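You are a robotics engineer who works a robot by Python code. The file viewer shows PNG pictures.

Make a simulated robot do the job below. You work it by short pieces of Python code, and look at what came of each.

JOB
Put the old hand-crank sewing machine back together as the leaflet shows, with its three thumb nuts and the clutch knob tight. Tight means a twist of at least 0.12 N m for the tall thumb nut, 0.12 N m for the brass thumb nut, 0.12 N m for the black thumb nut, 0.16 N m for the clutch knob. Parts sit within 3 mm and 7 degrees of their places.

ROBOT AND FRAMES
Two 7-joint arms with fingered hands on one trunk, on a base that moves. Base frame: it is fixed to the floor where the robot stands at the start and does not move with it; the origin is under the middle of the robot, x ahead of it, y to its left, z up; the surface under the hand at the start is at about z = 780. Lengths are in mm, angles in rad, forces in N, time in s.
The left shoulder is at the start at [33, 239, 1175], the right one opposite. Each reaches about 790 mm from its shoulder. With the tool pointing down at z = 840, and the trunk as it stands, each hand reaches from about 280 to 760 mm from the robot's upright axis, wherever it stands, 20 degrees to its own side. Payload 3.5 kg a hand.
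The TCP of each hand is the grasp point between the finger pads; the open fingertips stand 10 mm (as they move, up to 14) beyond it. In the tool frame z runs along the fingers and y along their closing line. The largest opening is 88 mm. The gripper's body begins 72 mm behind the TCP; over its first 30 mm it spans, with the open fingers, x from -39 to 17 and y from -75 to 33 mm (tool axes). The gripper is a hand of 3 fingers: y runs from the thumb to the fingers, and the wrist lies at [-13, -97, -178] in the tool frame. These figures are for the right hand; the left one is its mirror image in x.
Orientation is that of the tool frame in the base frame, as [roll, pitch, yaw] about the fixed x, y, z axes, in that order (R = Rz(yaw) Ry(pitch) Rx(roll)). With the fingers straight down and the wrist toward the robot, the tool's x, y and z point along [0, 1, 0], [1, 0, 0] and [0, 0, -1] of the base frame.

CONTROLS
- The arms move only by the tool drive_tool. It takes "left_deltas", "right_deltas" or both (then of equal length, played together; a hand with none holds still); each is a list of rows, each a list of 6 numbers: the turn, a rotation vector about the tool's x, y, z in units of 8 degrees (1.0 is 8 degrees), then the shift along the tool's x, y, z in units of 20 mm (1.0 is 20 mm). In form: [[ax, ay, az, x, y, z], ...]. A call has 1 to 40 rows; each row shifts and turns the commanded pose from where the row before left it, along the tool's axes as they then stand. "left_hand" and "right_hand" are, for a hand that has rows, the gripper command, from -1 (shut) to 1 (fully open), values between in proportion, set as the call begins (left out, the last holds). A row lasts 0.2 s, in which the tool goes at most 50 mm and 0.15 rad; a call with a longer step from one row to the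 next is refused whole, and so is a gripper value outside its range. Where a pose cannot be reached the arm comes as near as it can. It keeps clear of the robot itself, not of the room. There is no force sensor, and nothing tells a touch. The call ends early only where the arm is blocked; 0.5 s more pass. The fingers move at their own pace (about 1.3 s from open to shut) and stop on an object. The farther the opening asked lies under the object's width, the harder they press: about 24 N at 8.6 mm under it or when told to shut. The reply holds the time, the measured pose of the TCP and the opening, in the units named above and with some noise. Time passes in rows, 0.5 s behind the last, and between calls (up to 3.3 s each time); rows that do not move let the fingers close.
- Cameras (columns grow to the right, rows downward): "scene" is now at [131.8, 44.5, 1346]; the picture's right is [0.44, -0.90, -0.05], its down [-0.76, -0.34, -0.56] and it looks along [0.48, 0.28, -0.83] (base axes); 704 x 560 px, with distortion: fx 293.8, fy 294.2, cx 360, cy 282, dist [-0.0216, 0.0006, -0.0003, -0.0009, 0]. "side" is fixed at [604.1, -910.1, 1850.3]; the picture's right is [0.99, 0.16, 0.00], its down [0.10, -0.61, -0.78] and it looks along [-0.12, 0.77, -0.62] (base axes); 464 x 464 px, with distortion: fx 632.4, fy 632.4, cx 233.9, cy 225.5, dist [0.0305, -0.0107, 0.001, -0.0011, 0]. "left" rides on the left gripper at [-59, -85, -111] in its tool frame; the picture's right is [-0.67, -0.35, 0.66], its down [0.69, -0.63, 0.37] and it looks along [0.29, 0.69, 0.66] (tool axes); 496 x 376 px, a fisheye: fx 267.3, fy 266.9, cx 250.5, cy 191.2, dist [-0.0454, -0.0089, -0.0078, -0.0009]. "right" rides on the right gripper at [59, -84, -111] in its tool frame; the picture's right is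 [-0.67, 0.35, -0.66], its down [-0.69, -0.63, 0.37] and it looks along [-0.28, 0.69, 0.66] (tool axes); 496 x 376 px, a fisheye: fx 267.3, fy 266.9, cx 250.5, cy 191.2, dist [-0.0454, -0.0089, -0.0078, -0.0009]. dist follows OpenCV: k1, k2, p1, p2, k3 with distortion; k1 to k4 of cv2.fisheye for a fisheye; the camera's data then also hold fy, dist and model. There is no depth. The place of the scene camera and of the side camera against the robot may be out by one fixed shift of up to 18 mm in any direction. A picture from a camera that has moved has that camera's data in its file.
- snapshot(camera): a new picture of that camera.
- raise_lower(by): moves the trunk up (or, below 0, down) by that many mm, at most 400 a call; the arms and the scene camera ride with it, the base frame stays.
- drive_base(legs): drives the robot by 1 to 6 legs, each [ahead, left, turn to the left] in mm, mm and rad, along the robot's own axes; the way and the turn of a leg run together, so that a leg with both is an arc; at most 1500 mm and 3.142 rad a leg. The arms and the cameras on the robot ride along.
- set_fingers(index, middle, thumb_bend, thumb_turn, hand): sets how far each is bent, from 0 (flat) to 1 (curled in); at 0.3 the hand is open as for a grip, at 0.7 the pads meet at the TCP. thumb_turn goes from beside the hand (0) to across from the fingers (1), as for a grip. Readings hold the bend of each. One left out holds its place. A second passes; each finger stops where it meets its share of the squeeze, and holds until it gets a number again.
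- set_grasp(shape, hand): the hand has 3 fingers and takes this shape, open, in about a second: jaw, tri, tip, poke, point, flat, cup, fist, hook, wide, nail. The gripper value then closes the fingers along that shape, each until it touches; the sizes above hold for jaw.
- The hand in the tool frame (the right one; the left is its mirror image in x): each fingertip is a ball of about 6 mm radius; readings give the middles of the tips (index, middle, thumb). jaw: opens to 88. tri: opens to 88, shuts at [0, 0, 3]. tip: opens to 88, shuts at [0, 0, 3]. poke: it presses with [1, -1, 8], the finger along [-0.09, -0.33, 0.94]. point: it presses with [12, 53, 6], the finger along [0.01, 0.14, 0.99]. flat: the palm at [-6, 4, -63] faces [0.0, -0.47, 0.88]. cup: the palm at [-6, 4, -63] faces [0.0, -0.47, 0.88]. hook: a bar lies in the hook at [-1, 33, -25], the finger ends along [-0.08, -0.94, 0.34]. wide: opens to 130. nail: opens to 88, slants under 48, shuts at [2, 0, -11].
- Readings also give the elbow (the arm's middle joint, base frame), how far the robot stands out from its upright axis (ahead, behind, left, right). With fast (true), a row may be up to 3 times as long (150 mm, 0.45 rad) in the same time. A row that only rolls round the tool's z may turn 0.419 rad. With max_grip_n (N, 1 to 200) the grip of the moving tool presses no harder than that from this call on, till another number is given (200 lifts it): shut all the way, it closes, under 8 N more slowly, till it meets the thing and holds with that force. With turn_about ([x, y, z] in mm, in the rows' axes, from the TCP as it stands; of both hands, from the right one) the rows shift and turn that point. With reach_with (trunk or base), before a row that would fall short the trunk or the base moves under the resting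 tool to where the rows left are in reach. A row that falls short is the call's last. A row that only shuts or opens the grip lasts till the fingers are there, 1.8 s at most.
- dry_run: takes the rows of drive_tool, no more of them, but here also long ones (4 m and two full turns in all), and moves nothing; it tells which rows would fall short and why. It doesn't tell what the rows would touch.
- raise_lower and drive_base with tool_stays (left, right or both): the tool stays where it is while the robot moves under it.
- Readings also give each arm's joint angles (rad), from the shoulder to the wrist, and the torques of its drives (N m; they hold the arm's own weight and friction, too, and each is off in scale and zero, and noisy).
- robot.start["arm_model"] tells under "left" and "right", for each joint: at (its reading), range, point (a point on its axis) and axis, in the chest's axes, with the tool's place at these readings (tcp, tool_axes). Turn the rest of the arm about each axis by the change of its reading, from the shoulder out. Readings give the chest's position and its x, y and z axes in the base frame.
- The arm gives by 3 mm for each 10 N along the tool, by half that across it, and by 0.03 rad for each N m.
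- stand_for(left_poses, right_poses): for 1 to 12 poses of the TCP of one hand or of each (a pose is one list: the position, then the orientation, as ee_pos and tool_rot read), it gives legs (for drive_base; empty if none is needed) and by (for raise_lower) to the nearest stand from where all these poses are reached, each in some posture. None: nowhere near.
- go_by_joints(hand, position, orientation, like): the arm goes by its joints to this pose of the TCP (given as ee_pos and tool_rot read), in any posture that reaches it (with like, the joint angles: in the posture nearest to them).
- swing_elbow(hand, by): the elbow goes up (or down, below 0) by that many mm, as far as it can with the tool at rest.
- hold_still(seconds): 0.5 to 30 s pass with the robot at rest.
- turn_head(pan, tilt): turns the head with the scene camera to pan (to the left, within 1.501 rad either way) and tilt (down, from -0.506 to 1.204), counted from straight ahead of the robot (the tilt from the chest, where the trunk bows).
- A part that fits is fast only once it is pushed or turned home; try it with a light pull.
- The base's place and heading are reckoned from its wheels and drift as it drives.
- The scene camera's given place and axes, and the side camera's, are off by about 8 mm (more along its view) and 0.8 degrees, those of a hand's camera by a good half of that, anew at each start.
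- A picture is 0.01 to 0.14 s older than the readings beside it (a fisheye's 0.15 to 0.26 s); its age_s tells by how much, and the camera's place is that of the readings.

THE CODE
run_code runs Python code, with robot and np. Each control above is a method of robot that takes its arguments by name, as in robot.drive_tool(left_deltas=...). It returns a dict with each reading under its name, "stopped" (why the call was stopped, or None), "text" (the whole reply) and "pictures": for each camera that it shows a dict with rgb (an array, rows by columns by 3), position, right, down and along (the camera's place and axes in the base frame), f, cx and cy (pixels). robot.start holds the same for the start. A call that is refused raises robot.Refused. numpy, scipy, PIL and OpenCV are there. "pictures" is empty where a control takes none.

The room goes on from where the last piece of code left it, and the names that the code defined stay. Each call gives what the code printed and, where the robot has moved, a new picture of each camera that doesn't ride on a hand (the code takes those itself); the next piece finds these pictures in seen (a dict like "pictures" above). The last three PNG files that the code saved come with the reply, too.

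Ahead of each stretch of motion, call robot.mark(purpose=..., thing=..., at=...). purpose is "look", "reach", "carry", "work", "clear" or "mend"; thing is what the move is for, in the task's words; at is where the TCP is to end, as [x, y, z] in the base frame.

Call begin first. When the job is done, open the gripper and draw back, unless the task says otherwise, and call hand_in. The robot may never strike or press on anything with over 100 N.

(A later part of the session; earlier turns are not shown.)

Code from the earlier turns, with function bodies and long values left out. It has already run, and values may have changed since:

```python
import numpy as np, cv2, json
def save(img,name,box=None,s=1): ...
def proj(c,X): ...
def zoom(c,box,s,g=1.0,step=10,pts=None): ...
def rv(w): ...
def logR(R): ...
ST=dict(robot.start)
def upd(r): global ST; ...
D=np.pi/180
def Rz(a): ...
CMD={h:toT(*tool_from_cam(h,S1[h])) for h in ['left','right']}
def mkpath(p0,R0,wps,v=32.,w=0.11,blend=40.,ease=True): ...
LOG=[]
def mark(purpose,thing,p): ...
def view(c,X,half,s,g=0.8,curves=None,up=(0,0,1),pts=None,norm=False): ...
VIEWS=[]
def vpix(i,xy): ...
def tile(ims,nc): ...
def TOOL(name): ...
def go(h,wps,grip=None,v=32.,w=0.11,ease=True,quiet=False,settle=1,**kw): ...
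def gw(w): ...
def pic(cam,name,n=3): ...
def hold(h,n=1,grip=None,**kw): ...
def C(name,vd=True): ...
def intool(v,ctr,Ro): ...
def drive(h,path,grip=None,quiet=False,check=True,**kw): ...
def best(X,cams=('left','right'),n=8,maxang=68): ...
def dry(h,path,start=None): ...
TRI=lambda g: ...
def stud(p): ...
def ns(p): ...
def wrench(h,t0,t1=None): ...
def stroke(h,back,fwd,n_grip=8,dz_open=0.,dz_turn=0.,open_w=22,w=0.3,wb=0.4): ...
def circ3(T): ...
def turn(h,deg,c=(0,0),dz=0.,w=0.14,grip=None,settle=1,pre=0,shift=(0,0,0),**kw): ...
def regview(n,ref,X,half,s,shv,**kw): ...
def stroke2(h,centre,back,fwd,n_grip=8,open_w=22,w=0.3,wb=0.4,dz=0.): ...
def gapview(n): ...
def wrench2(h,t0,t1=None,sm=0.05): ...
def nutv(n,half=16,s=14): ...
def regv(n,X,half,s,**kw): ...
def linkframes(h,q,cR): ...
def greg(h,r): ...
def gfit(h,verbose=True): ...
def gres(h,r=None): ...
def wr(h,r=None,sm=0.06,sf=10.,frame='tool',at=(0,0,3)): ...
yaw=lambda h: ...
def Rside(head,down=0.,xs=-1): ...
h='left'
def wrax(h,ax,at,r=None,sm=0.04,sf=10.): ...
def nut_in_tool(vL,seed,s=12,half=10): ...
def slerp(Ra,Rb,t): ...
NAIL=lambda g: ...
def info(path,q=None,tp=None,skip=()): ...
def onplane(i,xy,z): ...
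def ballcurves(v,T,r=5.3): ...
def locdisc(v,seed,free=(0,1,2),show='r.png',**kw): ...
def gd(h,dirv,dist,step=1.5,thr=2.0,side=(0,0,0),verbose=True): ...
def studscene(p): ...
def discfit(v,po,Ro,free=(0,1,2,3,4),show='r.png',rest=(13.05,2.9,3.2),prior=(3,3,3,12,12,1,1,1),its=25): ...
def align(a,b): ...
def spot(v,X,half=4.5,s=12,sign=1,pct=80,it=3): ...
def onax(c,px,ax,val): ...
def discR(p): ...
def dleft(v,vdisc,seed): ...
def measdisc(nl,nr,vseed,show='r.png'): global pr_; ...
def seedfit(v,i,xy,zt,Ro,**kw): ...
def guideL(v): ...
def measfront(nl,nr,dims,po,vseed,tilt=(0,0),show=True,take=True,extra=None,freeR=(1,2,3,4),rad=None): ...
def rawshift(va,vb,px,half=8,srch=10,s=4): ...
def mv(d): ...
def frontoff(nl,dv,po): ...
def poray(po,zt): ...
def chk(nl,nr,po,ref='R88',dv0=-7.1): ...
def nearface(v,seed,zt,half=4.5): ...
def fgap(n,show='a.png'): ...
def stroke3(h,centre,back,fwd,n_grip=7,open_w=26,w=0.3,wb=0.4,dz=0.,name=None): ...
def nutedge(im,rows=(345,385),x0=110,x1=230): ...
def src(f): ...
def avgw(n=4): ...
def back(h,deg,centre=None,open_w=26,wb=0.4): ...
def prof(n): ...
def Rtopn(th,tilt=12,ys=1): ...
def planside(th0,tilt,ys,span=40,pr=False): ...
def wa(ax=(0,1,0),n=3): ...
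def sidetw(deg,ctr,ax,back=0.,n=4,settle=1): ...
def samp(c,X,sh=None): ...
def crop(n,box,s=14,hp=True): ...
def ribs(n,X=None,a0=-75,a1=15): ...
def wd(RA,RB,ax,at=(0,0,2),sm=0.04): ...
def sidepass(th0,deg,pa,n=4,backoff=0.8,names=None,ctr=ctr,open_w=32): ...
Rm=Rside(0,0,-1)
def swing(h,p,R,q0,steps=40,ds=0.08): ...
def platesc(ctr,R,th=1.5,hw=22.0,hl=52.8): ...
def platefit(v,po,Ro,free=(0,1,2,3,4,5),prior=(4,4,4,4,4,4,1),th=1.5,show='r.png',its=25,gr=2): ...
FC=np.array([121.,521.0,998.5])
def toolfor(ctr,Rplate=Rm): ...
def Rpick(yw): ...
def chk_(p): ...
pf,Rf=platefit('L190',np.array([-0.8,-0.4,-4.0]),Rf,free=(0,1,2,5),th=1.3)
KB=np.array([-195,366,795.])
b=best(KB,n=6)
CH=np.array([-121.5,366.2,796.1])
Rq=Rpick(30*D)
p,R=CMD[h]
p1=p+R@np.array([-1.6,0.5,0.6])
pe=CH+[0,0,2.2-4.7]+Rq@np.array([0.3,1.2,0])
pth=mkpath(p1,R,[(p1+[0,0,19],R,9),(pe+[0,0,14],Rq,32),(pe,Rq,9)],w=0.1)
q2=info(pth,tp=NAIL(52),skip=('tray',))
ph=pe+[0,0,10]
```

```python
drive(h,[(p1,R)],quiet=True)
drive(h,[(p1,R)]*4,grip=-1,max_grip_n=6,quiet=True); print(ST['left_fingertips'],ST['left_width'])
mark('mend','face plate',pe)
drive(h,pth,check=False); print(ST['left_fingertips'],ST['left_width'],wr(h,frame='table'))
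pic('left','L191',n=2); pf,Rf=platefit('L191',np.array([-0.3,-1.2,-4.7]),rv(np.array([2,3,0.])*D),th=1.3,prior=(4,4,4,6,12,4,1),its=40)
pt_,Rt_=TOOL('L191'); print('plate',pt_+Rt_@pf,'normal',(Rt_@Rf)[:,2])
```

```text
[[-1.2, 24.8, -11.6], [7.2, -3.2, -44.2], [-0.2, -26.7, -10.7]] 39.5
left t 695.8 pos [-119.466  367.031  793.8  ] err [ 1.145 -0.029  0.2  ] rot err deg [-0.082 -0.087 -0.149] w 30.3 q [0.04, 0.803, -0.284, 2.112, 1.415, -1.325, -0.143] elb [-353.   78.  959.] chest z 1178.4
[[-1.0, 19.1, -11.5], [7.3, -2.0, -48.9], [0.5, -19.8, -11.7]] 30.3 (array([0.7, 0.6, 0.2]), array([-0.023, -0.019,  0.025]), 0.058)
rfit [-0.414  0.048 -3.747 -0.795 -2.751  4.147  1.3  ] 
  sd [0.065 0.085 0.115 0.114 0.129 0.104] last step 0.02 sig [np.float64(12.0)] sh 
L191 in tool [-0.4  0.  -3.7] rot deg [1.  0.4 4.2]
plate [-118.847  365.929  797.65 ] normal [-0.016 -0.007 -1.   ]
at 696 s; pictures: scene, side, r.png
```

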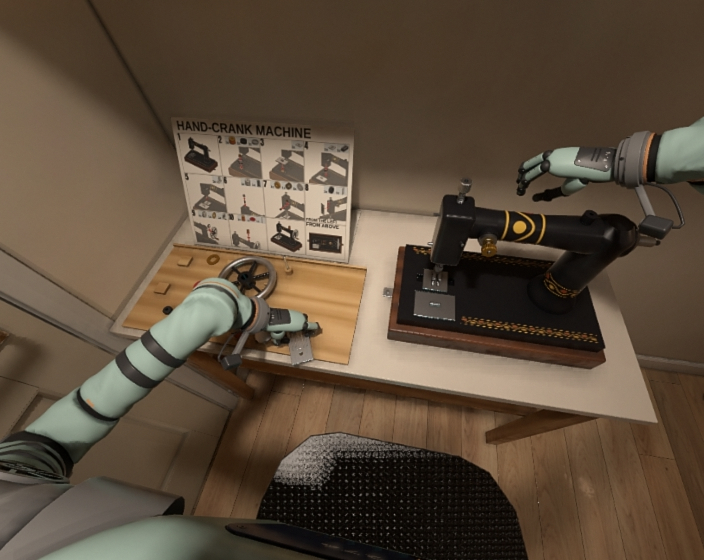

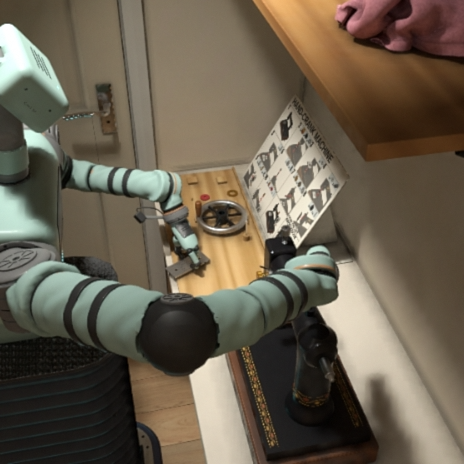

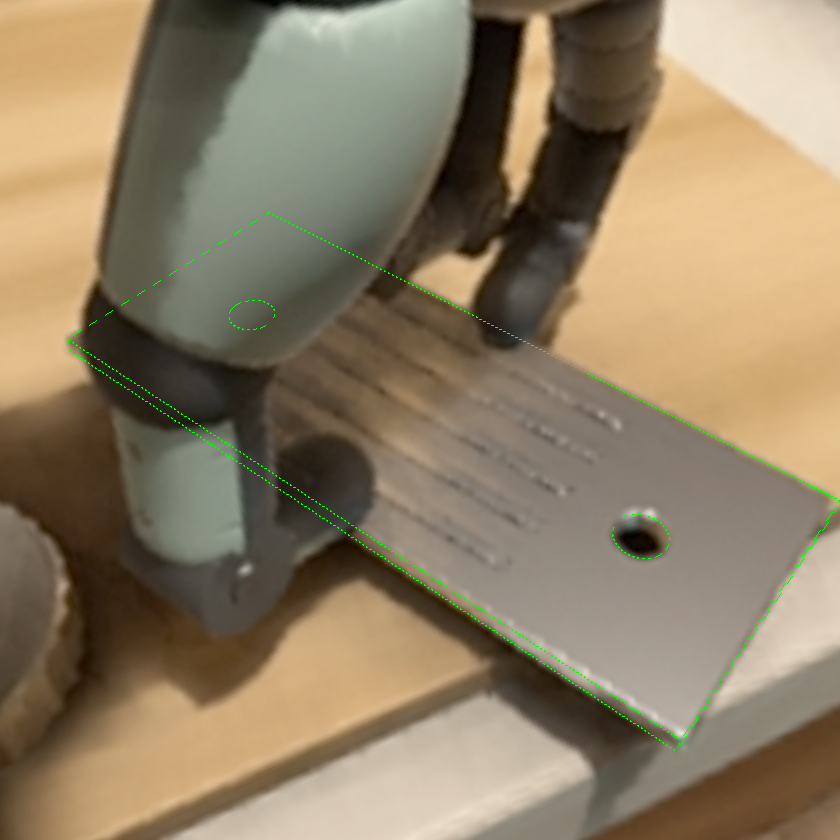

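```python
p,R=CMD[h]; PLc=pt_+Rt_@pf; yw=np.arctan2((Rt_@Rf)[1,1],(Rt_@Rf)[0,1]); print(yw/D); Rq=Rpick(yw)
drive(h,[(p+[0,0,4],R),(p+[0,0,14],R),(p+[0,0,26],slerp(R,Rq,0.6)),(p+[0,0,30],Rq)],grip=gw(34),quiet=True)
upd(robot.set_grasp(shape='tri',hand='left'))
pic('left','L192',n=2); po,Ro=intool('L192',PLc,Rq); pf,Rf=platefit('L192',po,Ro,th=1.3,its=40); pt_,Rt_=TOOL('L192'); print('plate',pt_+Rt_@pf,'normal',(Rt_@Rf)[:,2],ST['left_fingertips'])
```

```text
25.694387080141166
rfit [-0.103  2.381 30.89  -1.572 -1.987  0.485  1.3  ] 
  sd [0.065 0.111 0.182 0.16  0.188 0.117] last step 0.24 sig [np.float64(12.8)] sh 
L192 in tool [-0.1  2.4 30.9] rot deg [-1.7 -1.8  0.6]
plate [-118.775  367.13   791.832] normal [ 0.04  -0.019 -0.999] [[-6.0, 46.1, 3.5], [8.3, 42.5, 3.0], [-1.0, -49.0, 1.3]]
at 698 s; pictures: scene, side, r.png
```

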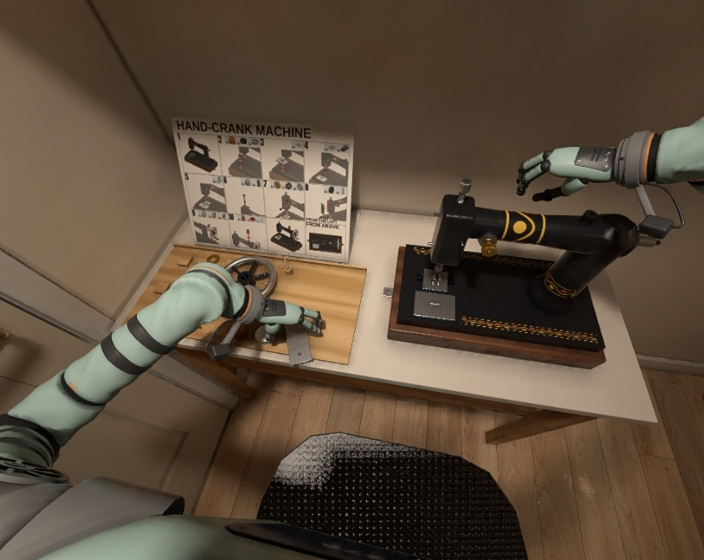

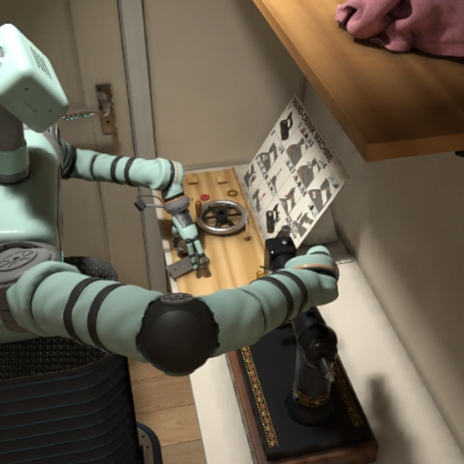

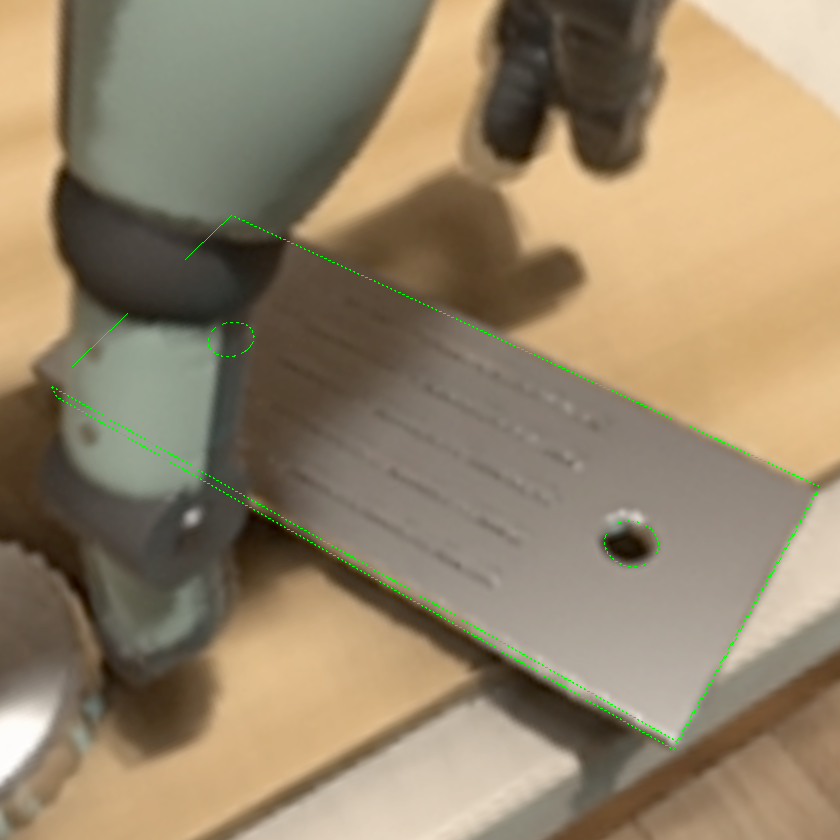

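```python
mark('reach','face plate',PLc+[0,0,2.8])
go(h,[(PLc+[0,0,12],Rq)],grip=gw(53),v=4,settle=2)
pic('left','L193',n=3); po,Ro=intool('L193',PLc,Rq); print(po); pf,Rf=platefit('L193',po,Ro,th=1.3,prior=(4,4,4,1,1,4,1),its=40); pt_,Rt_=TOOL('L193'); print('plate',pt_+Rt_@pf,'normal',(Rt_@Rf)[:,2],ST['left_fingertips'])
```

```text
left t 700.4 pos [-118.318  365.534  809.9  ] err [ 0.53  -0.395  0.25 ] rot err deg [-0.168  0.084  0.089] w 53.3 q [0.079, 0.857, -0.293, 2.133, 1.503, -1.351, -0.161] elb [-363.   88.  970.] chest z 1178.4
[ 0.804  0.337 11.688]
rfit [ 1.155 -1.926 13.147  1.019 -0.699  0.47   1.3  ] 
  sd [0.065 0.084 0.118 0.153 0.132 0.099] last step 0.04 sig [np.float64(14.5)] sh 
L193 in tool [ 1.2 -1.9 13.1] rot deg [ 0.9 -0.5  0.5]
plate [-121.038  365.257  796.192] normal [-0.011 -0.019 -1.   ] [[-7.2, 33.5, 2.5], [7.5, 33.4, 2.6], [-0.2, -32.8, 3.1]]
at 700 s; pictures: scene, side, r.png
```

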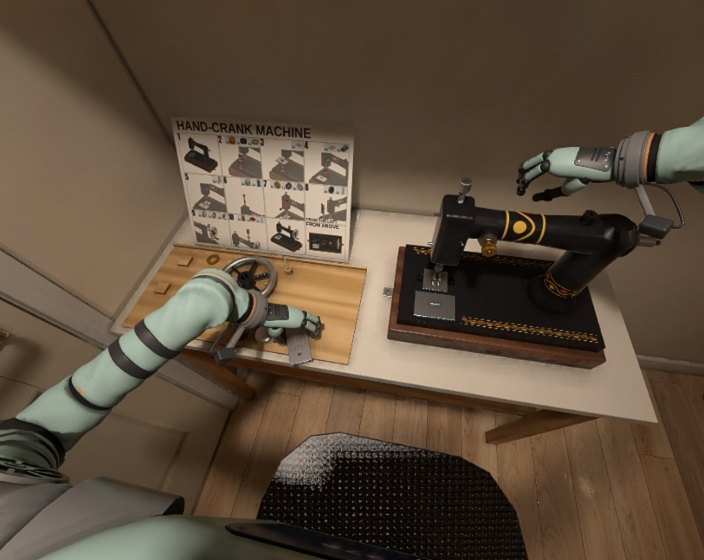

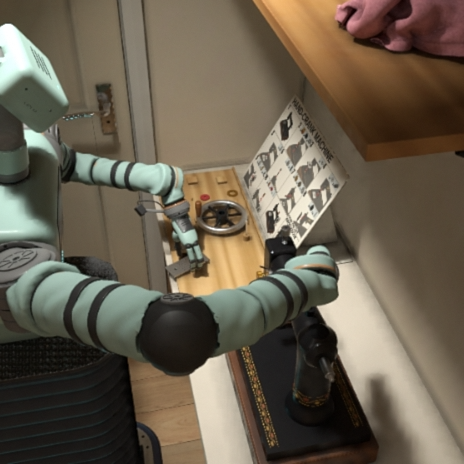

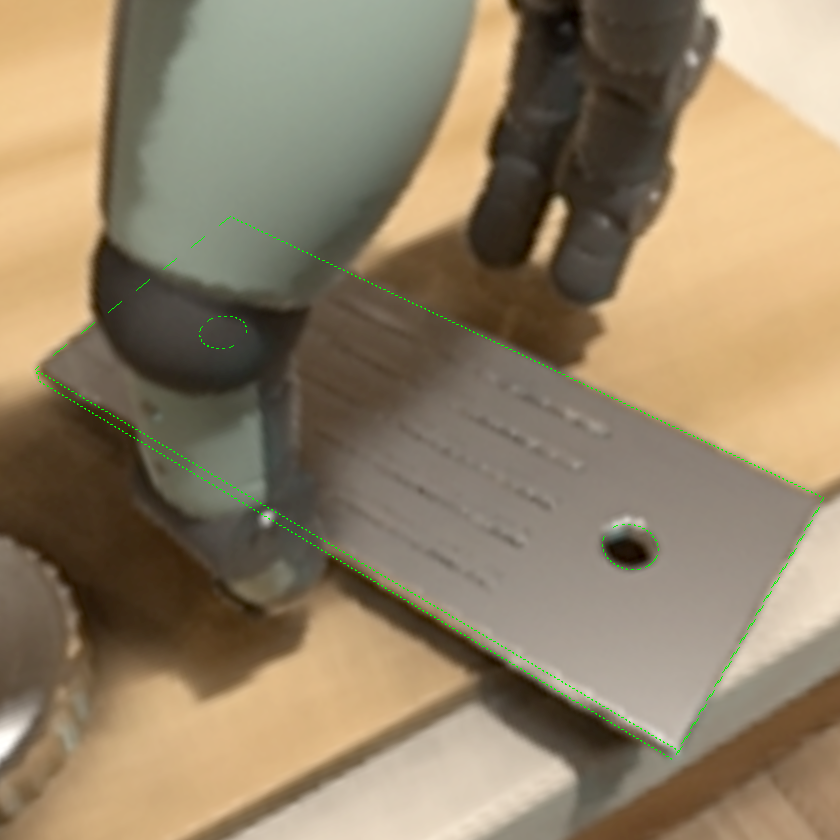

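```python
p,R=CMD[h]; go(h,[(p+R@np.array([1.0,-1.3,10.0]),R)],v=4,settle=2)
pic('left','L194',n=4); Rl=intool('L194',PLc,Rq@Rz(0.5*D))[1]
pf,Rf=platefit('L194',np.array([0.2,-0.5,2.8]),Rl,free=(0,1,2,5),th=1.3,its=40); pt_,Rt_=TOOL('L194'); print('plate',pt_+Rt_@pf,ST['left_fingertips'])
pf2,Rf2=platefit('L194',pf,Rl,free=(0,1,2,5,6),th=1.3,its=40)
```

```text
left t 701.9 pos [-120.32   366.176  799.4  ] err [ 0.133 -0.091 -0.25 ] rot err deg [-0.168  0.084  0.089] w 53.3 q [0.066, 0.843, -0.3, 2.107, 1.487, -1.332, -0.197] elb [-358.   89.  966.] chest z 1178.4
rfit [ 0.665  0.032  3.155  0.     0.    -0.31   1.3  ] 
  sd [0.064 0.079 0.109 0.083] last step 0.03 sig [np.float64(14.3)] sh 
L194 in tool [0.7 0.  3.2] rot deg [-0.2  0.2  0.3]
plate [-120.732  367.539  795.969] [[-7.2, 33.5, 2.5], [7.5, 33.4, 2.6], [-0.2, -32.8, 3.1]]
rfit [ 0.818  0.325  3.607  0.     0.    -0.392  1.453] 
  sd [0.064 0.094 0.12  0.079 0.051] last step 0.02 sig [np.float64(13.8)] sh 
L194 in tool [0.8 0.3 3.6] rot deg [-0.2  0.2  0.3]
at 702 s; pictures: scene, side, r.png
```

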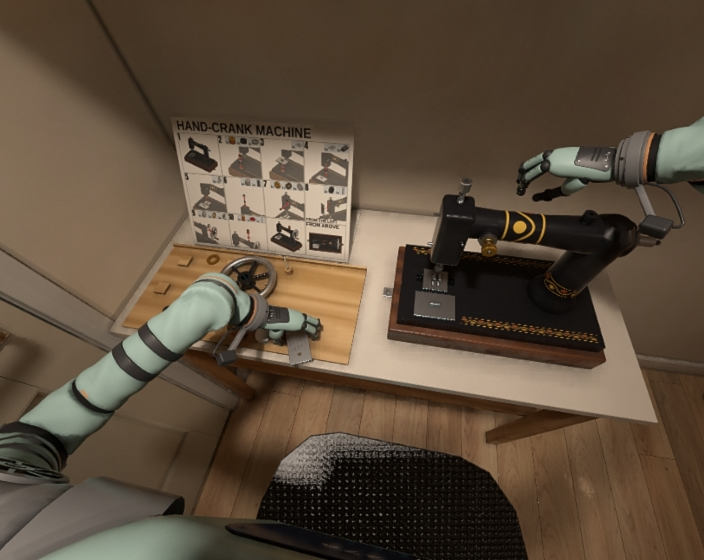

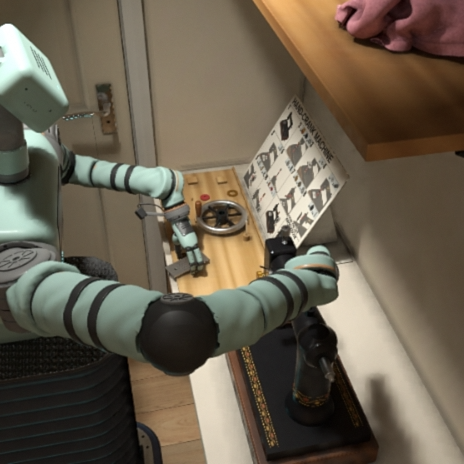

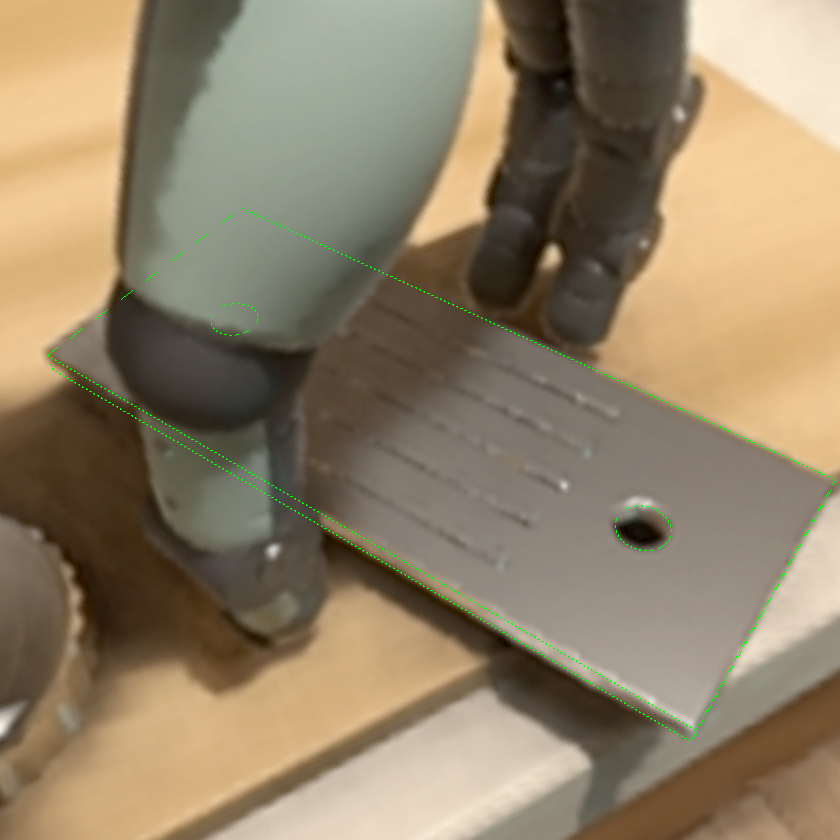

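```python
p,R=CMD[h]; p1=p+R@np.array([0.3,0,0.8])
drive(h,[(p1,R)]*6,grip=-1,max_grip_n=8,quiet=True); print(ST['left_fingertips'],ST['left_width'],wr(h,frame='table'))
pic('left','L195',n=2)
mark('carry','face plate',FC)
drive(h,[(p1+[0,0,2.5],R),(p1+[0,0,7],R)],quiet=True); pic('left','L196',n=3); print(ST['left_fingertips'],ST['left_width'],wr(h,frame='table'))
upd(robot.hold_still(seconds=1.5)); pic('left','L197',n=3); print(ST['left_fingertips'],ST['left_width'])
for n in ('L195','L196','L197'): pf,Rf=platefit(n,pf,Rf,th=1.45,its=40)
```

```text
[[-6.6, 11.6, 2.7], [8.1, 13.7, 2.3], [0.5, -12.7, 1.2]] 18.2 (array([-0.1,  2.6, -1. ]), array([ 0.004, -0.017,  0.025]), 0.058)
[[-6.7, 8.5, 3.0], [7.9, 9.0, 2.5], [0.2, -8.3, 0.7]] 12.7 (array([0.1, 0.3, 0.1]), array([-0.002, -0.028,  0.013]), 0.058)
[[-6.6, 6.5, 2.1], [8.7, 6.8, 3.5], [-0.7, -6.8, 1.1]] 7.6
rfit [ 2.641 13.239 10.745 -9.482 -5.709  8.65   1.45 ] 
  sd [0.142 0.22  0.377 0.546 0.308 0.18 ] last step 0.48 sig [np.float64(28.0)] sh 
L195 in tool [ 2.6 13.2 10.7] rot deg [-10.1  -4.7   9.4]
rfit [ 0.748 15.209  8.013  0.037  4.471 -1.512  1.45 ] 
  sd [0.17  0.246 0.384 0.572 0.436 0.263] last step 0.59 sig [np.float64(18.7)] sh 
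L196 in tool [ 0.7 15.2  8. ] rot deg [-9.8 -0.1  8.3]
rfit [ 1.154 16.916  7.868 -1.156  3.727 -0.871  1.45 ] 
  sd [0.107 0.261 0.365 0.513 0.412 0.253] last step 1.09 sig [np.float64(19.0)] sh 
L197 in tool [ 1.2 16.9  7.9] rot deg [-10.7   3.7   7.7]
at 707 s; pictures: scene, side, r.png
```

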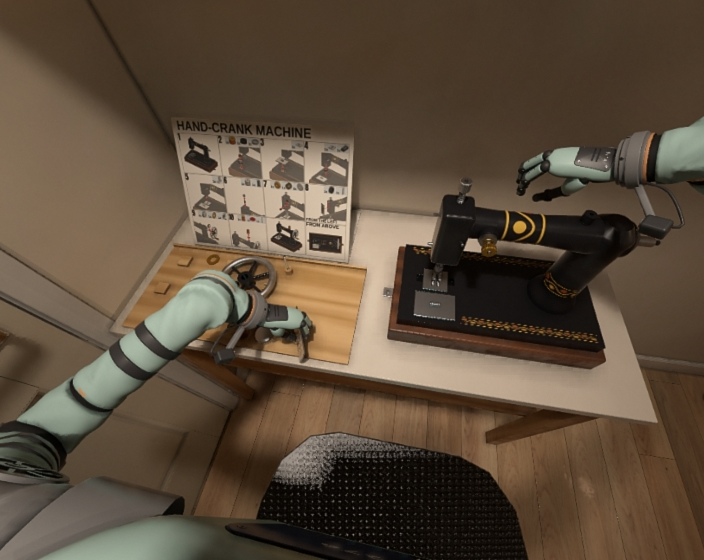

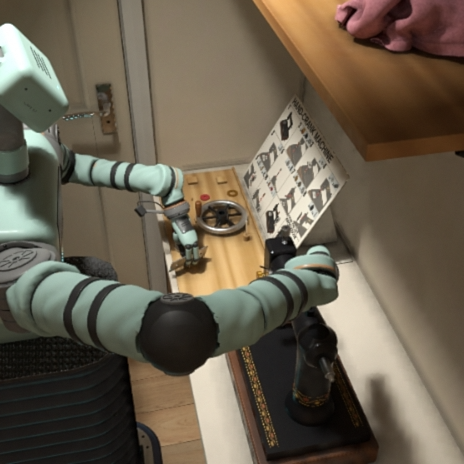

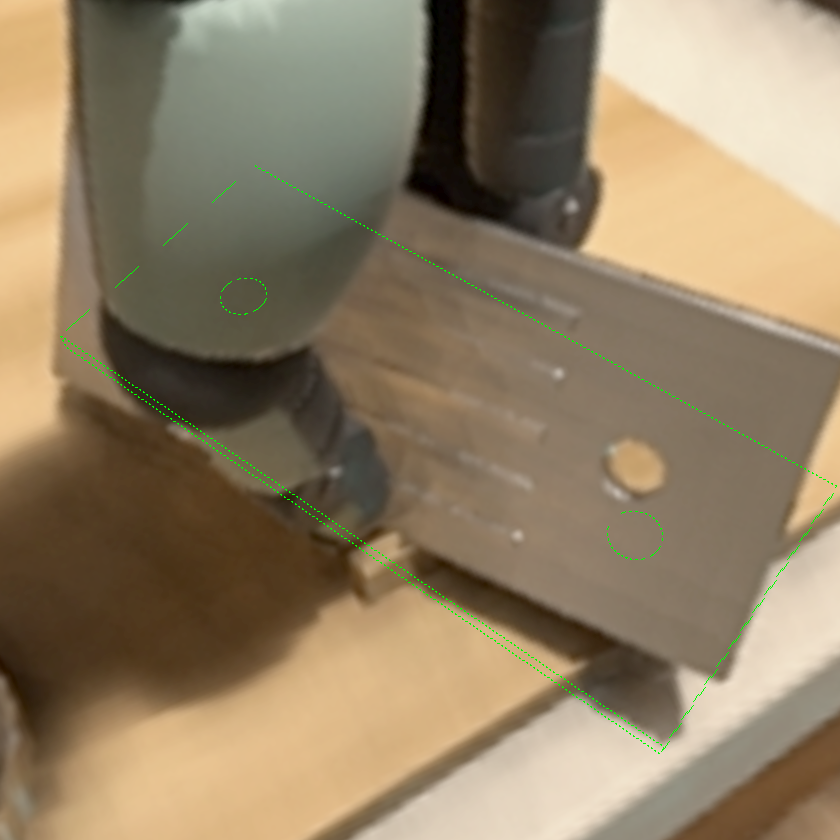

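```python
pic('left','L198',n=6); c=C('L198'); pt_,Rt_=TOOL('L198')
save(zoom(c,(150,100,410,340),4,g=0.7,step=20),'a.png')
save(tile([view(n,TOOL(n)[0]+TOOL(n)[1]@np.array([-10,0,0.]),55,4.5,g=0.7) for n in ('L194','L195','L196','L198')],2),'b.png')
```

```text
at 707 s; pictures: a.png, b.png
```

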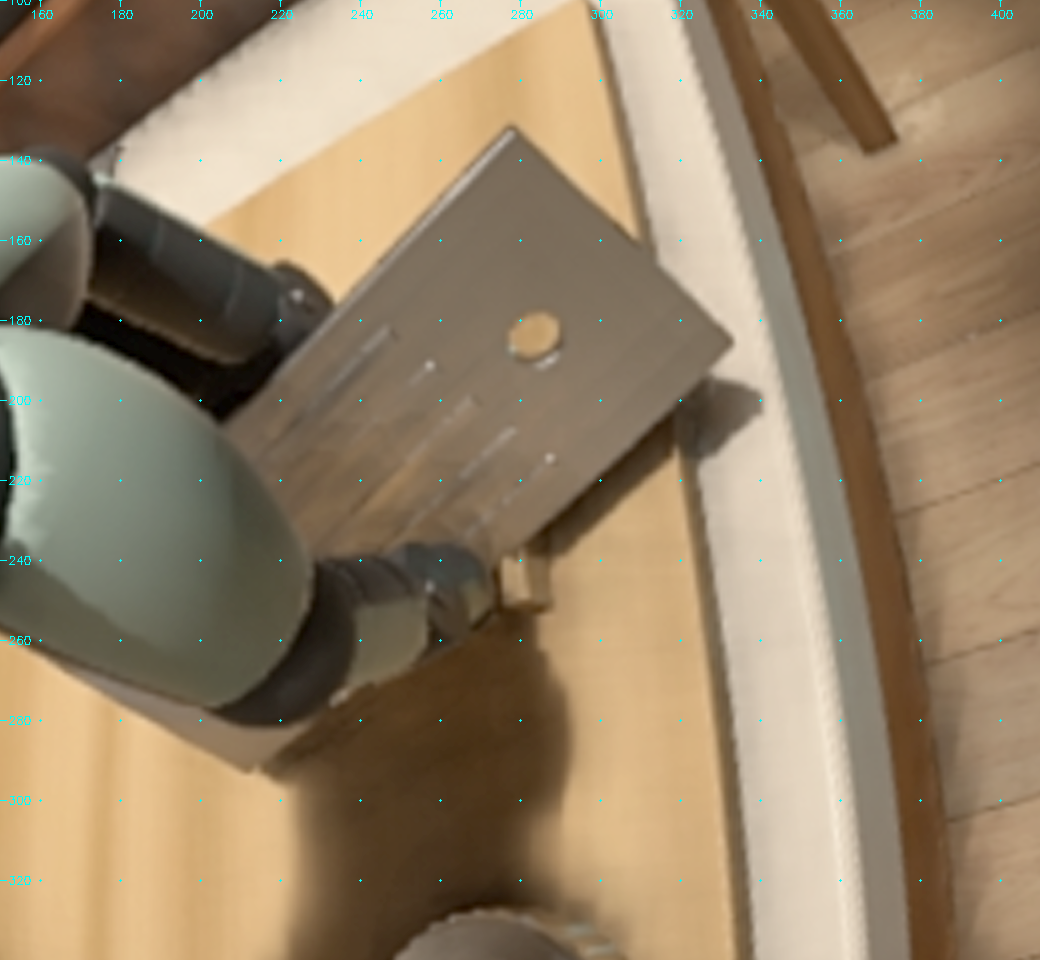

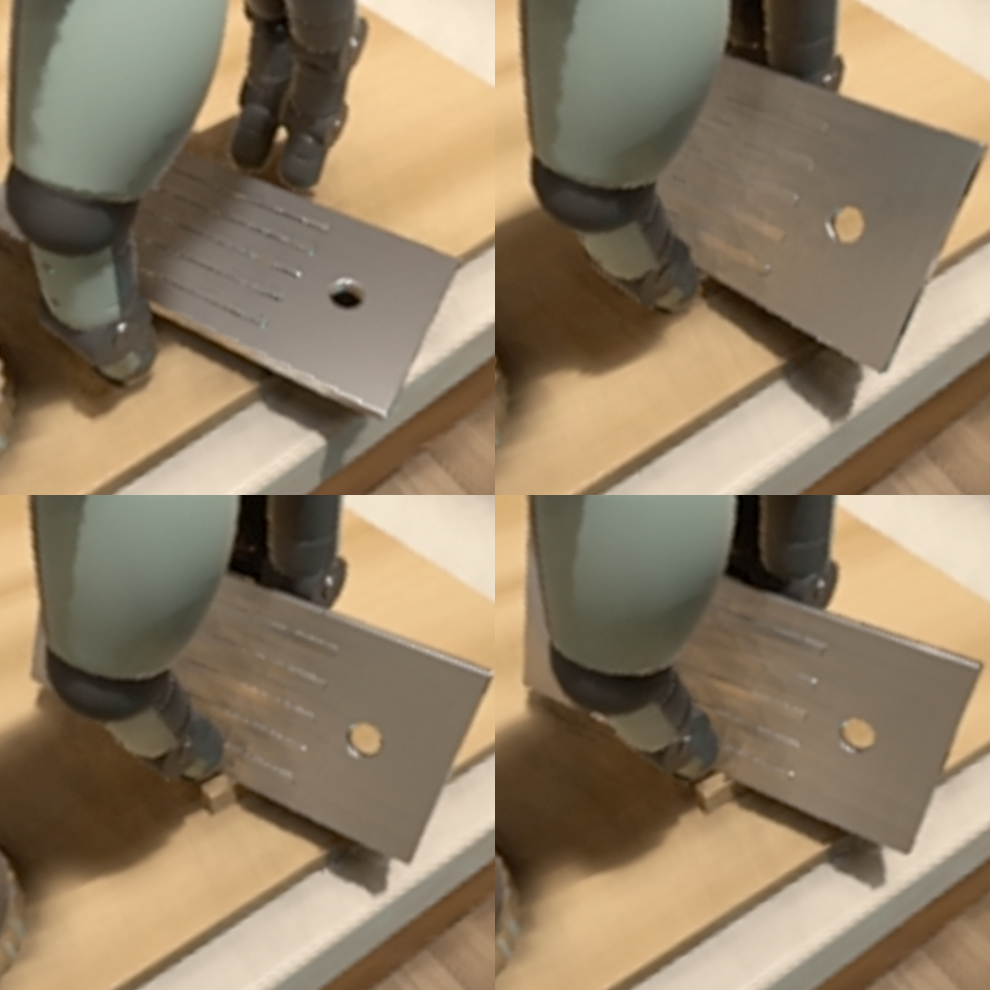

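```python
from scipy.optimize import least_squares
def pnp(v,obj,px,x0):
    c=C(v); pt_,Rt_=TOOL(v)
    f=lambda x:(proj(c,(np.array(obj,float)@rv(x[3:]).T+x[:3])@Rt_.T+pt_)-np.array(px,float)).ravel()
    s=least_squares(f,np.array(x0,float)); return s.x[:3],rv(s.x[3:]),s.fun.round(1)
obj=[[-52.8,22,-1.45],[-52.8,-22,-1.45],[52.8,-22,-1.45],[-35.1,0,-1.45]]; px=[[278,131.5],[333,185.5],[213,293],[283.5,184.5]]
pq,Rq2,res=pnp('L198',obj,px,[0,0,-10,-1.2,0,0]); print(pq,logR(Rq2)/D,res)
pf,Rf=platefit('L198',pq,Rq2,th=1.45,its=40,gr=1)
n_=Rf[:,2]; T=np.array(ST['left_fingertips']); print('tips from the mid-plane',(T-pf)@n_,'in plate',((T-pf)@Rf).round(1))
pt_,Rt_=TOOL('L198'); cor=np.array([[a*52.8,b*22,0] for a in(-1,1) for b in(-1,1)])@Rf.T+pf; print((cor@Rt_.T+pt_).round(1))
TT=[ [r['left_fingertips'],] for hh,c_,r in LOG[-2:]]; print(TT,ST['left_fingertips'])
```

```text
[ 1.515  7.446 -9.017] [-68.132   0.458  -0.216] [-0.3  0.4  0.2 -0.1 -0.2  0.   0.3 -0.4]
rfit [ 1.344  6.873 -9.278  0.669 -0.138  0.335  1.45 ] 
  sd [0.052 0.088 0.095 0.154 0.097 0.119] last step 0.03 sig [np.float64(11.5)] sh 
L198 in tool [ 1.3  6.9 -9.3] rot deg [-67.5   0.1  -0. ]
tips from the mid-plane [ 4.001  4.844 -8.656] in plate [[ -8.  -10.6   4. ]
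 [  7.3 -11.8   4.8]
 [ -2.  -14.8  -8.7]]
[[-101.1  320.5  795.5]
 [ -85.9  327.9  836.1]
 [-147.2  415.5  795.4]
 [-131.9  422.9  836. ]]
[[[[-6.6, 11.6, 2.7], [8.1, 13.7, 2.3], [0.5, -12.7, 1.2]]], [[[-6.7, 8.5, 3.0], [7.9, 9.0, 2.5], [0.2, -8.3, 0.7]]]] [[-6.6, 6.5, 2.1], [8.7, 6.8, 3.5], [-0.7, -6.8, 1.1]]
at 707 s; pictures: r.png
```

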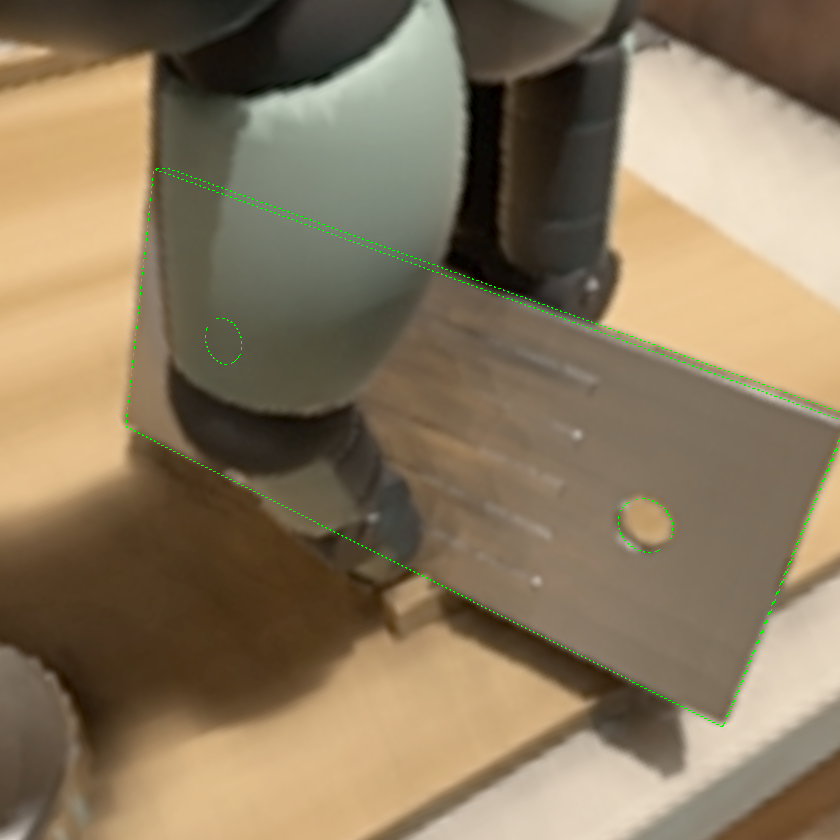

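```python
SCL=0.984
def platesc(ctr,R,th=1.45):
    o=[('b',ctr,R,(52.8*SCL,22.0*SCL,th),'pl')]
    for s in (1,-1): o.append(('c',ctr+R@np.array([s*35.1*SCL,0,-th]),R,(3.6*SCL,0.02),'hole'))
    return o
def plrep(n,po,Ro,**kw):
    a,b=platefit(n,po,Ro,th=1.45,its=40,**kw); pt_,Rt_=TOOL(n); Rw=Rt_@b; print('  plate',(pt_+Rt_@a).round(1),'normal',Rw[:,2].round(3),'long',Rw[:,0].round(3)); return a,b
pf,Rf=plrep('L198',pf-[0.9,1.4,1.6],Rf); print('tips',(np.array(ST['left_fingertips'])-pf)@Rf[:,2])
Rq=Rpick(2*D); pe=np.array([-130.3,365.9,807.3]); p,R=CMD[h]
mark('mend','face plate',pe)
go(h,[(p+[-1,0,1.5],R,3),(pe,Rq)],v=4,w=0.09,settle=1)
pic('left','L199',n=3); pf,Rf=plrep('L199',pf,Rf); pt_,Rt_=TOOL('L199'); print('lower edge',pt_+Rt_@(pf-Rf[:,1]*21.65),ST['left_fingertips'])
```

```text
rfit [  0.221   4.649 -11.74   -1.446   0.15    0.099   1.45 ] 
  sd [0.06  0.118 0.129 0.173 0.118 0.126] last step 0.03 sig [np.float64(11.1)] sh 
L198 in tool [  0.2   4.6 -11.7] rot deg [-68.9   0.2   0.2]
  plate [-118.1  369.7  818.2] normal [ 0.839  0.406 -0.362] long [-0.435  0.901  0.002]
tips [ 6.698  7.502 -6.063]
left t 709.0 pos [-131.754  365.863  807.7  ] err [-1.454 -0.037  0.4  ] rot err deg [-0.113 -0.038  0.292] w 3.0 q [0.206, 0.922, -0.363, 1.984, 1.848, -1.489, -0.565] elb [-371.  123.  987.] chest z 1178.5
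rfit [-0.109  6.667 -4.858 -7.821  2.149  0.269  1.45 ] 
  sd [0.107 0.316 0.342 0.309 0.364 0.357] last step 0.22 sig [np.float64(25.6)] sh 
L199 in tool [-0.1  6.7 -4.9] rot deg [-76.7   2.1   1.6]
  plate [-124.6  366.   811.1] normal [ 0.972  0.048 -0.23 ] long [-0.04   0.998  0.04 ]
lower edge [-129.606  366.664  790.061] [[-7.9, 5.8, 3.4], [7.8, 6.5, 3.3], [0.6, -5.4, 0.9]]
at 709 s; pictures: scene, side, r.png
```

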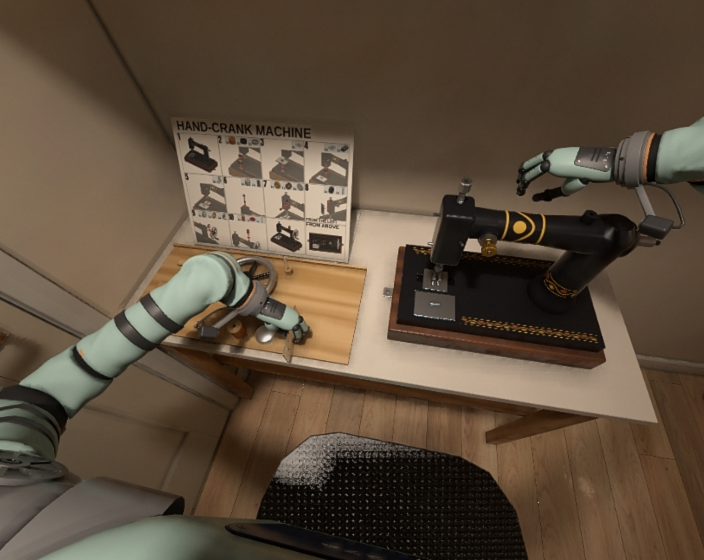

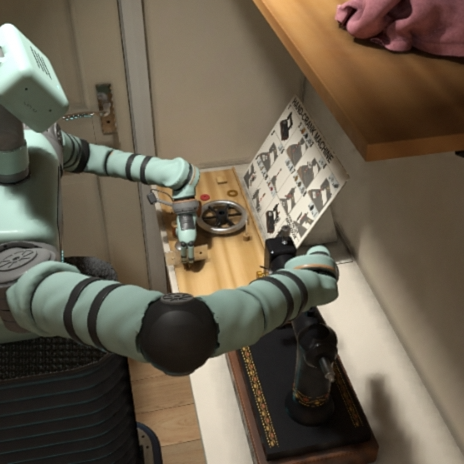

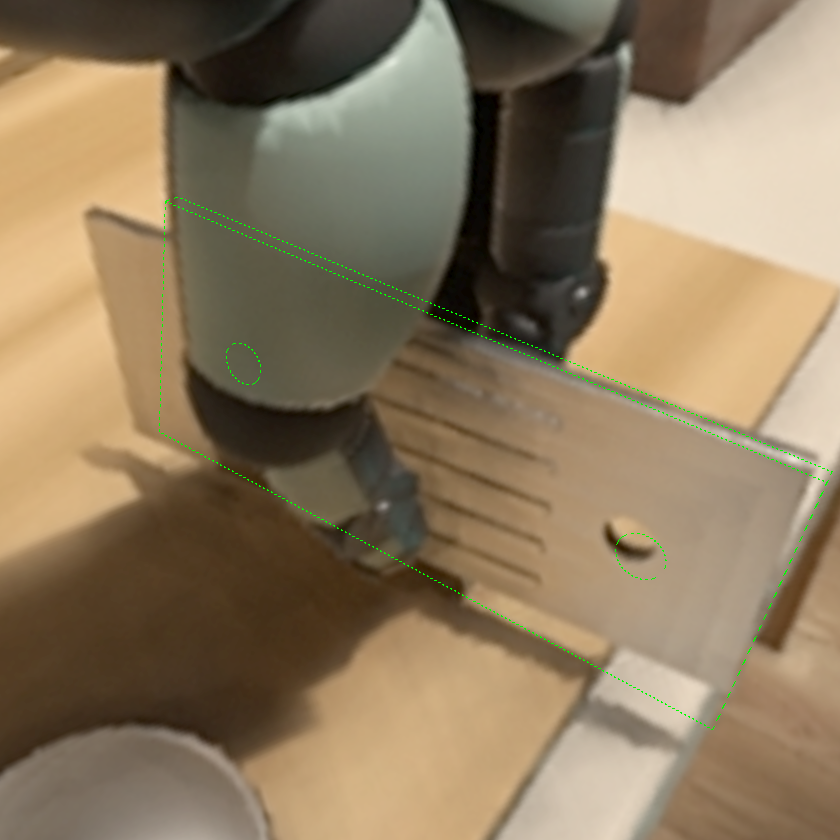

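```python
i=len(VIEWS)-1; im=view('L199',VIEWS[-1][1]+VIEWS[-1][2]*60+VIEWS[-1][3]*60,60,7,0.7); i=len(VIEWS)-1
px=[vpix(i,xy) for xy in [(812,460),(712,689),(137,429),(86,214),(629,538)]]
obj=np.array([[-52.8,22,-1.45],[-52.8,-22,-1.45],[52.8,-22,-1.45],[52.8,22,-1.45],[-35.1,0,-1.45]])*[SCL,SCL,1]
pq,Rq2,res=pnp('L199',obj,px,[0,0,-10,-1.6,0,0]); print(pq,logR(Rq2)/D,res)
pf,Rf=plrep('L199',pq,Rq2,gr=1); pt_,Rt_=TOOL('L199'); print('lower edge',pt_+Rt_@(pf-Rf[:,1]*21.65),'in tool',pf-Rf[:,1]*21.65,'tips',((np.array(ST['left_fingertips'])-pf)@Rf).round(1))
```

```text
[ 1.559  2.032 -9.508] [-87.7     4.465  -2.466] [ 0.5  1.1  0.3 -1.6  0.3  1.2 -0.4 -1.  -0.7  0.2]
rfit [-0.709  3.336 -8.855 -5.001  2.799 -3.211  1.45 ] 
  sd [0.067 0.199 0.252 0.218 0.192 0.202] last step 0.01 sig [np.float64(13.8)] sh 
L199 in tool [-0.7  3.3 -8.9] rot deg [-92.7   9.1  -3.3]
  plate [-127.9  365.3  815.1] normal [0.983 0.174 0.053] long [-0.177  0.983  0.058]
lower edge [-126.969  366.745  793.53 ] in tool [ 0.747  4.33  12.723] tips [[ -8.2 -11.8   0.8]
 [  7.2 -12.8   3.6]
 [  1.9  -9.4  -9. ]]
at 709 s; pictures: r.png
```

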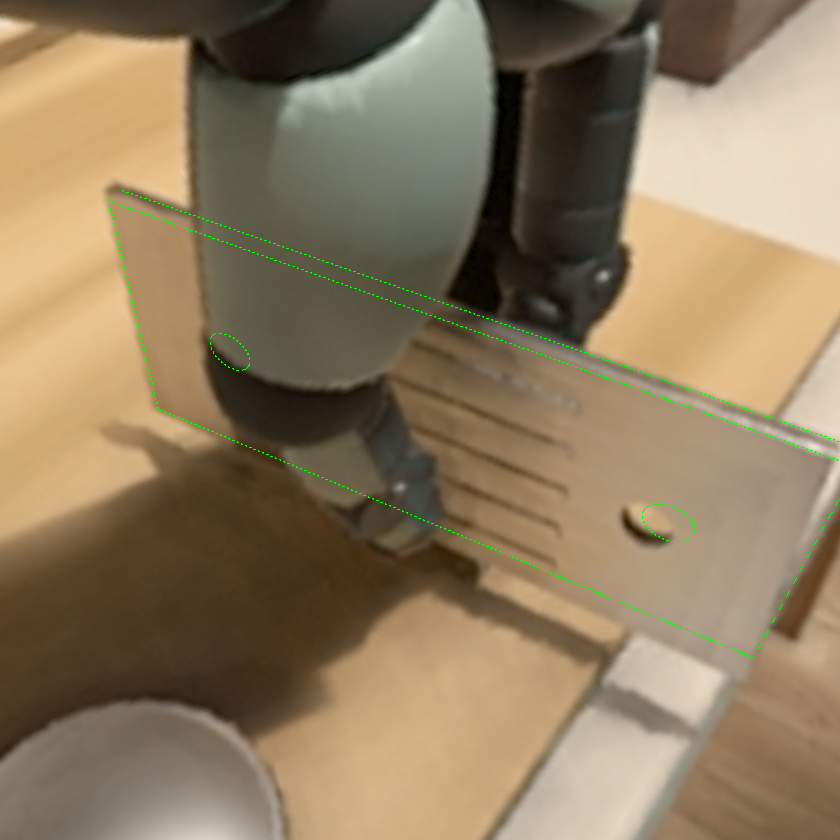

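```python
pic('left','L200',n=4); save(zoom(C('L200'),(150,100,410,340),4,g=0.7,step=20),'a.png')
```

```text
at 709 s; pictures: a.png
```

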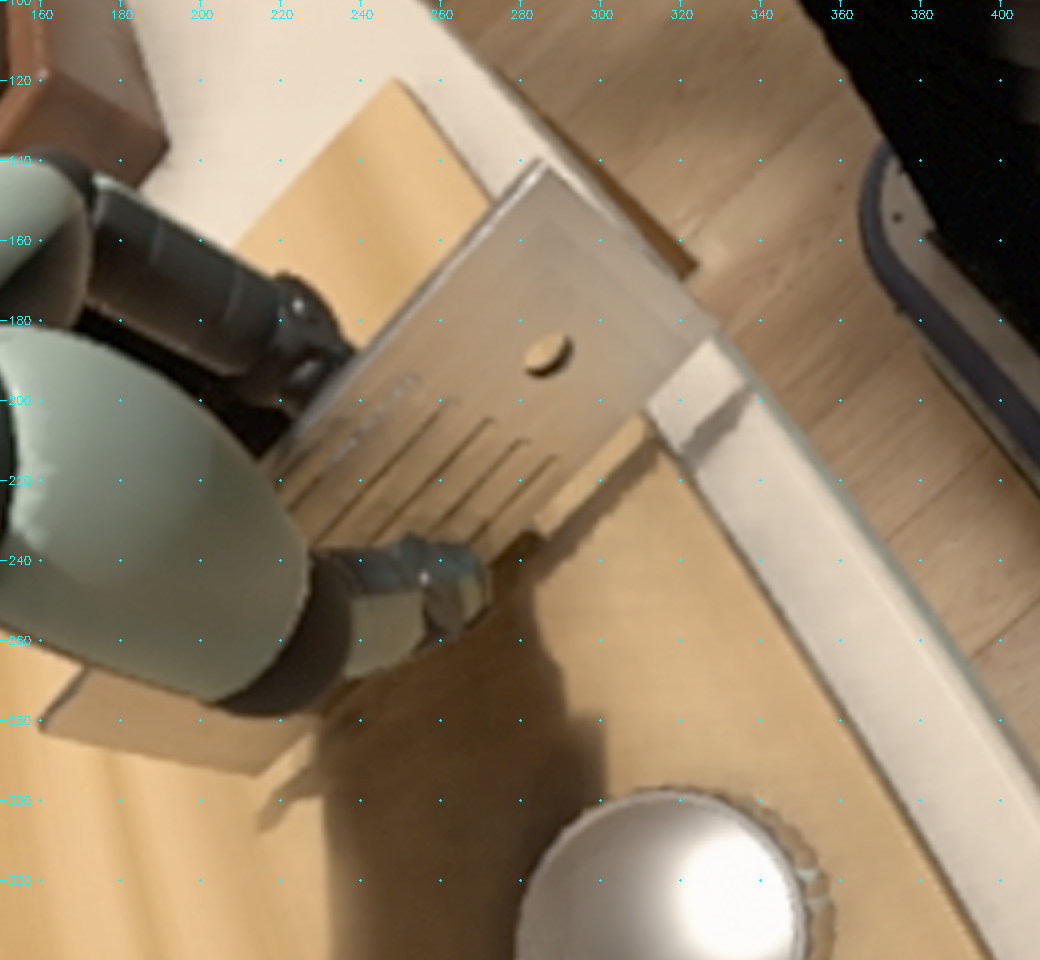

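```python
px=[[286.5,141.5],[329,183.3],[214,294],[159.5,282.3],[286.8,188.8]]
pq,Rq2,res=pnp('L200',obj,px,[0,0,-10,-1.6,0,0]); print(pq,logR(Rq2)/D,res)
pf,Rf=pq,Rq2; pt_,Rt_=TOOL('L200'); print('normal',(Rt_@Rf)[:,2],'long',(Rt_@Rf)[:,0],'lower edge',pt_+Rt_@(pf-Rf[:,1]*21.65),'in tool',pf-Rf[:,1]*21.65,'tips',((np.array(ST['left_fingertips'])-pf)@Rf).round(1), pt_)
```

```text
[  1.059   1.237 -10.296] [-88.382   3.995  -2.124] [-0.   0.3 -0.1 -0.8  0.   0.4 -0.2 -0.4  0.2  0.4]
normal [ 0.994  0.107 -0.028] long [-0.107  0.994  0.019] lower edge [-130.698  367.346  794.914] in tool [ 1.49   0.626 11.342] tips [[ -9.5 -13.4   4.3]
 [  6.1 -13.6   6.1]
 [ -0.3 -11.4  -6.4]] [-131.255  365.863  806.26 ]
at 709 s; pictures: none, as the robot has not moved
```

```python
p,R=CMD[h]; Rq=Rpick(-1*D); p1=p+[-7.5,-0.8,0.8]
go(h,[(p+[-3,0,1.5],R),(p1,Rq)],v=4,settle=1,quiet=True)
pic('left','L201',n=1)
hold(h,2,grip=gw(8.5),quiet=True); pic('left','L202',n=1); print(ST['left_fingertips'])
go(h,[(p1+[8,0,0],Rq)],v=3,settle=1); pic('left','L203',n=1); print(ST['left_fingertips'],wr(h,frame='table'))
save(tile([view(n,[-128,366,800],58,3.3,g=0.7) for n in ('L201','L202','L203')],3),'a.png')
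```

```text
[[-7.8, 9.8, 3.8], [7.8, 9.8, 4.1], [1.1, -7.9, 2.1]]
left t 712.9 pos [-130.126  364.506  808.9  ] err [-0.326 -0.594  0.8  ] rot err deg [-0.114  0.036 -0.261] w 9.7 q [0.22, 0.916, -0.367, 1.972, 1.888, -1.534, -0.602] elb [-367.  126.  985.] chest z 1178.2
[[-7.7, 8.9, 2.3], [7.8, 9.8, 4.1], [0.2, -7.9, 1.1]] (array([-0.5,  0.4,  0.2]), array([ 0.001, -0.004,  0.006]), 0.055)
at 713 s; pictures: scene, side, a.png
```

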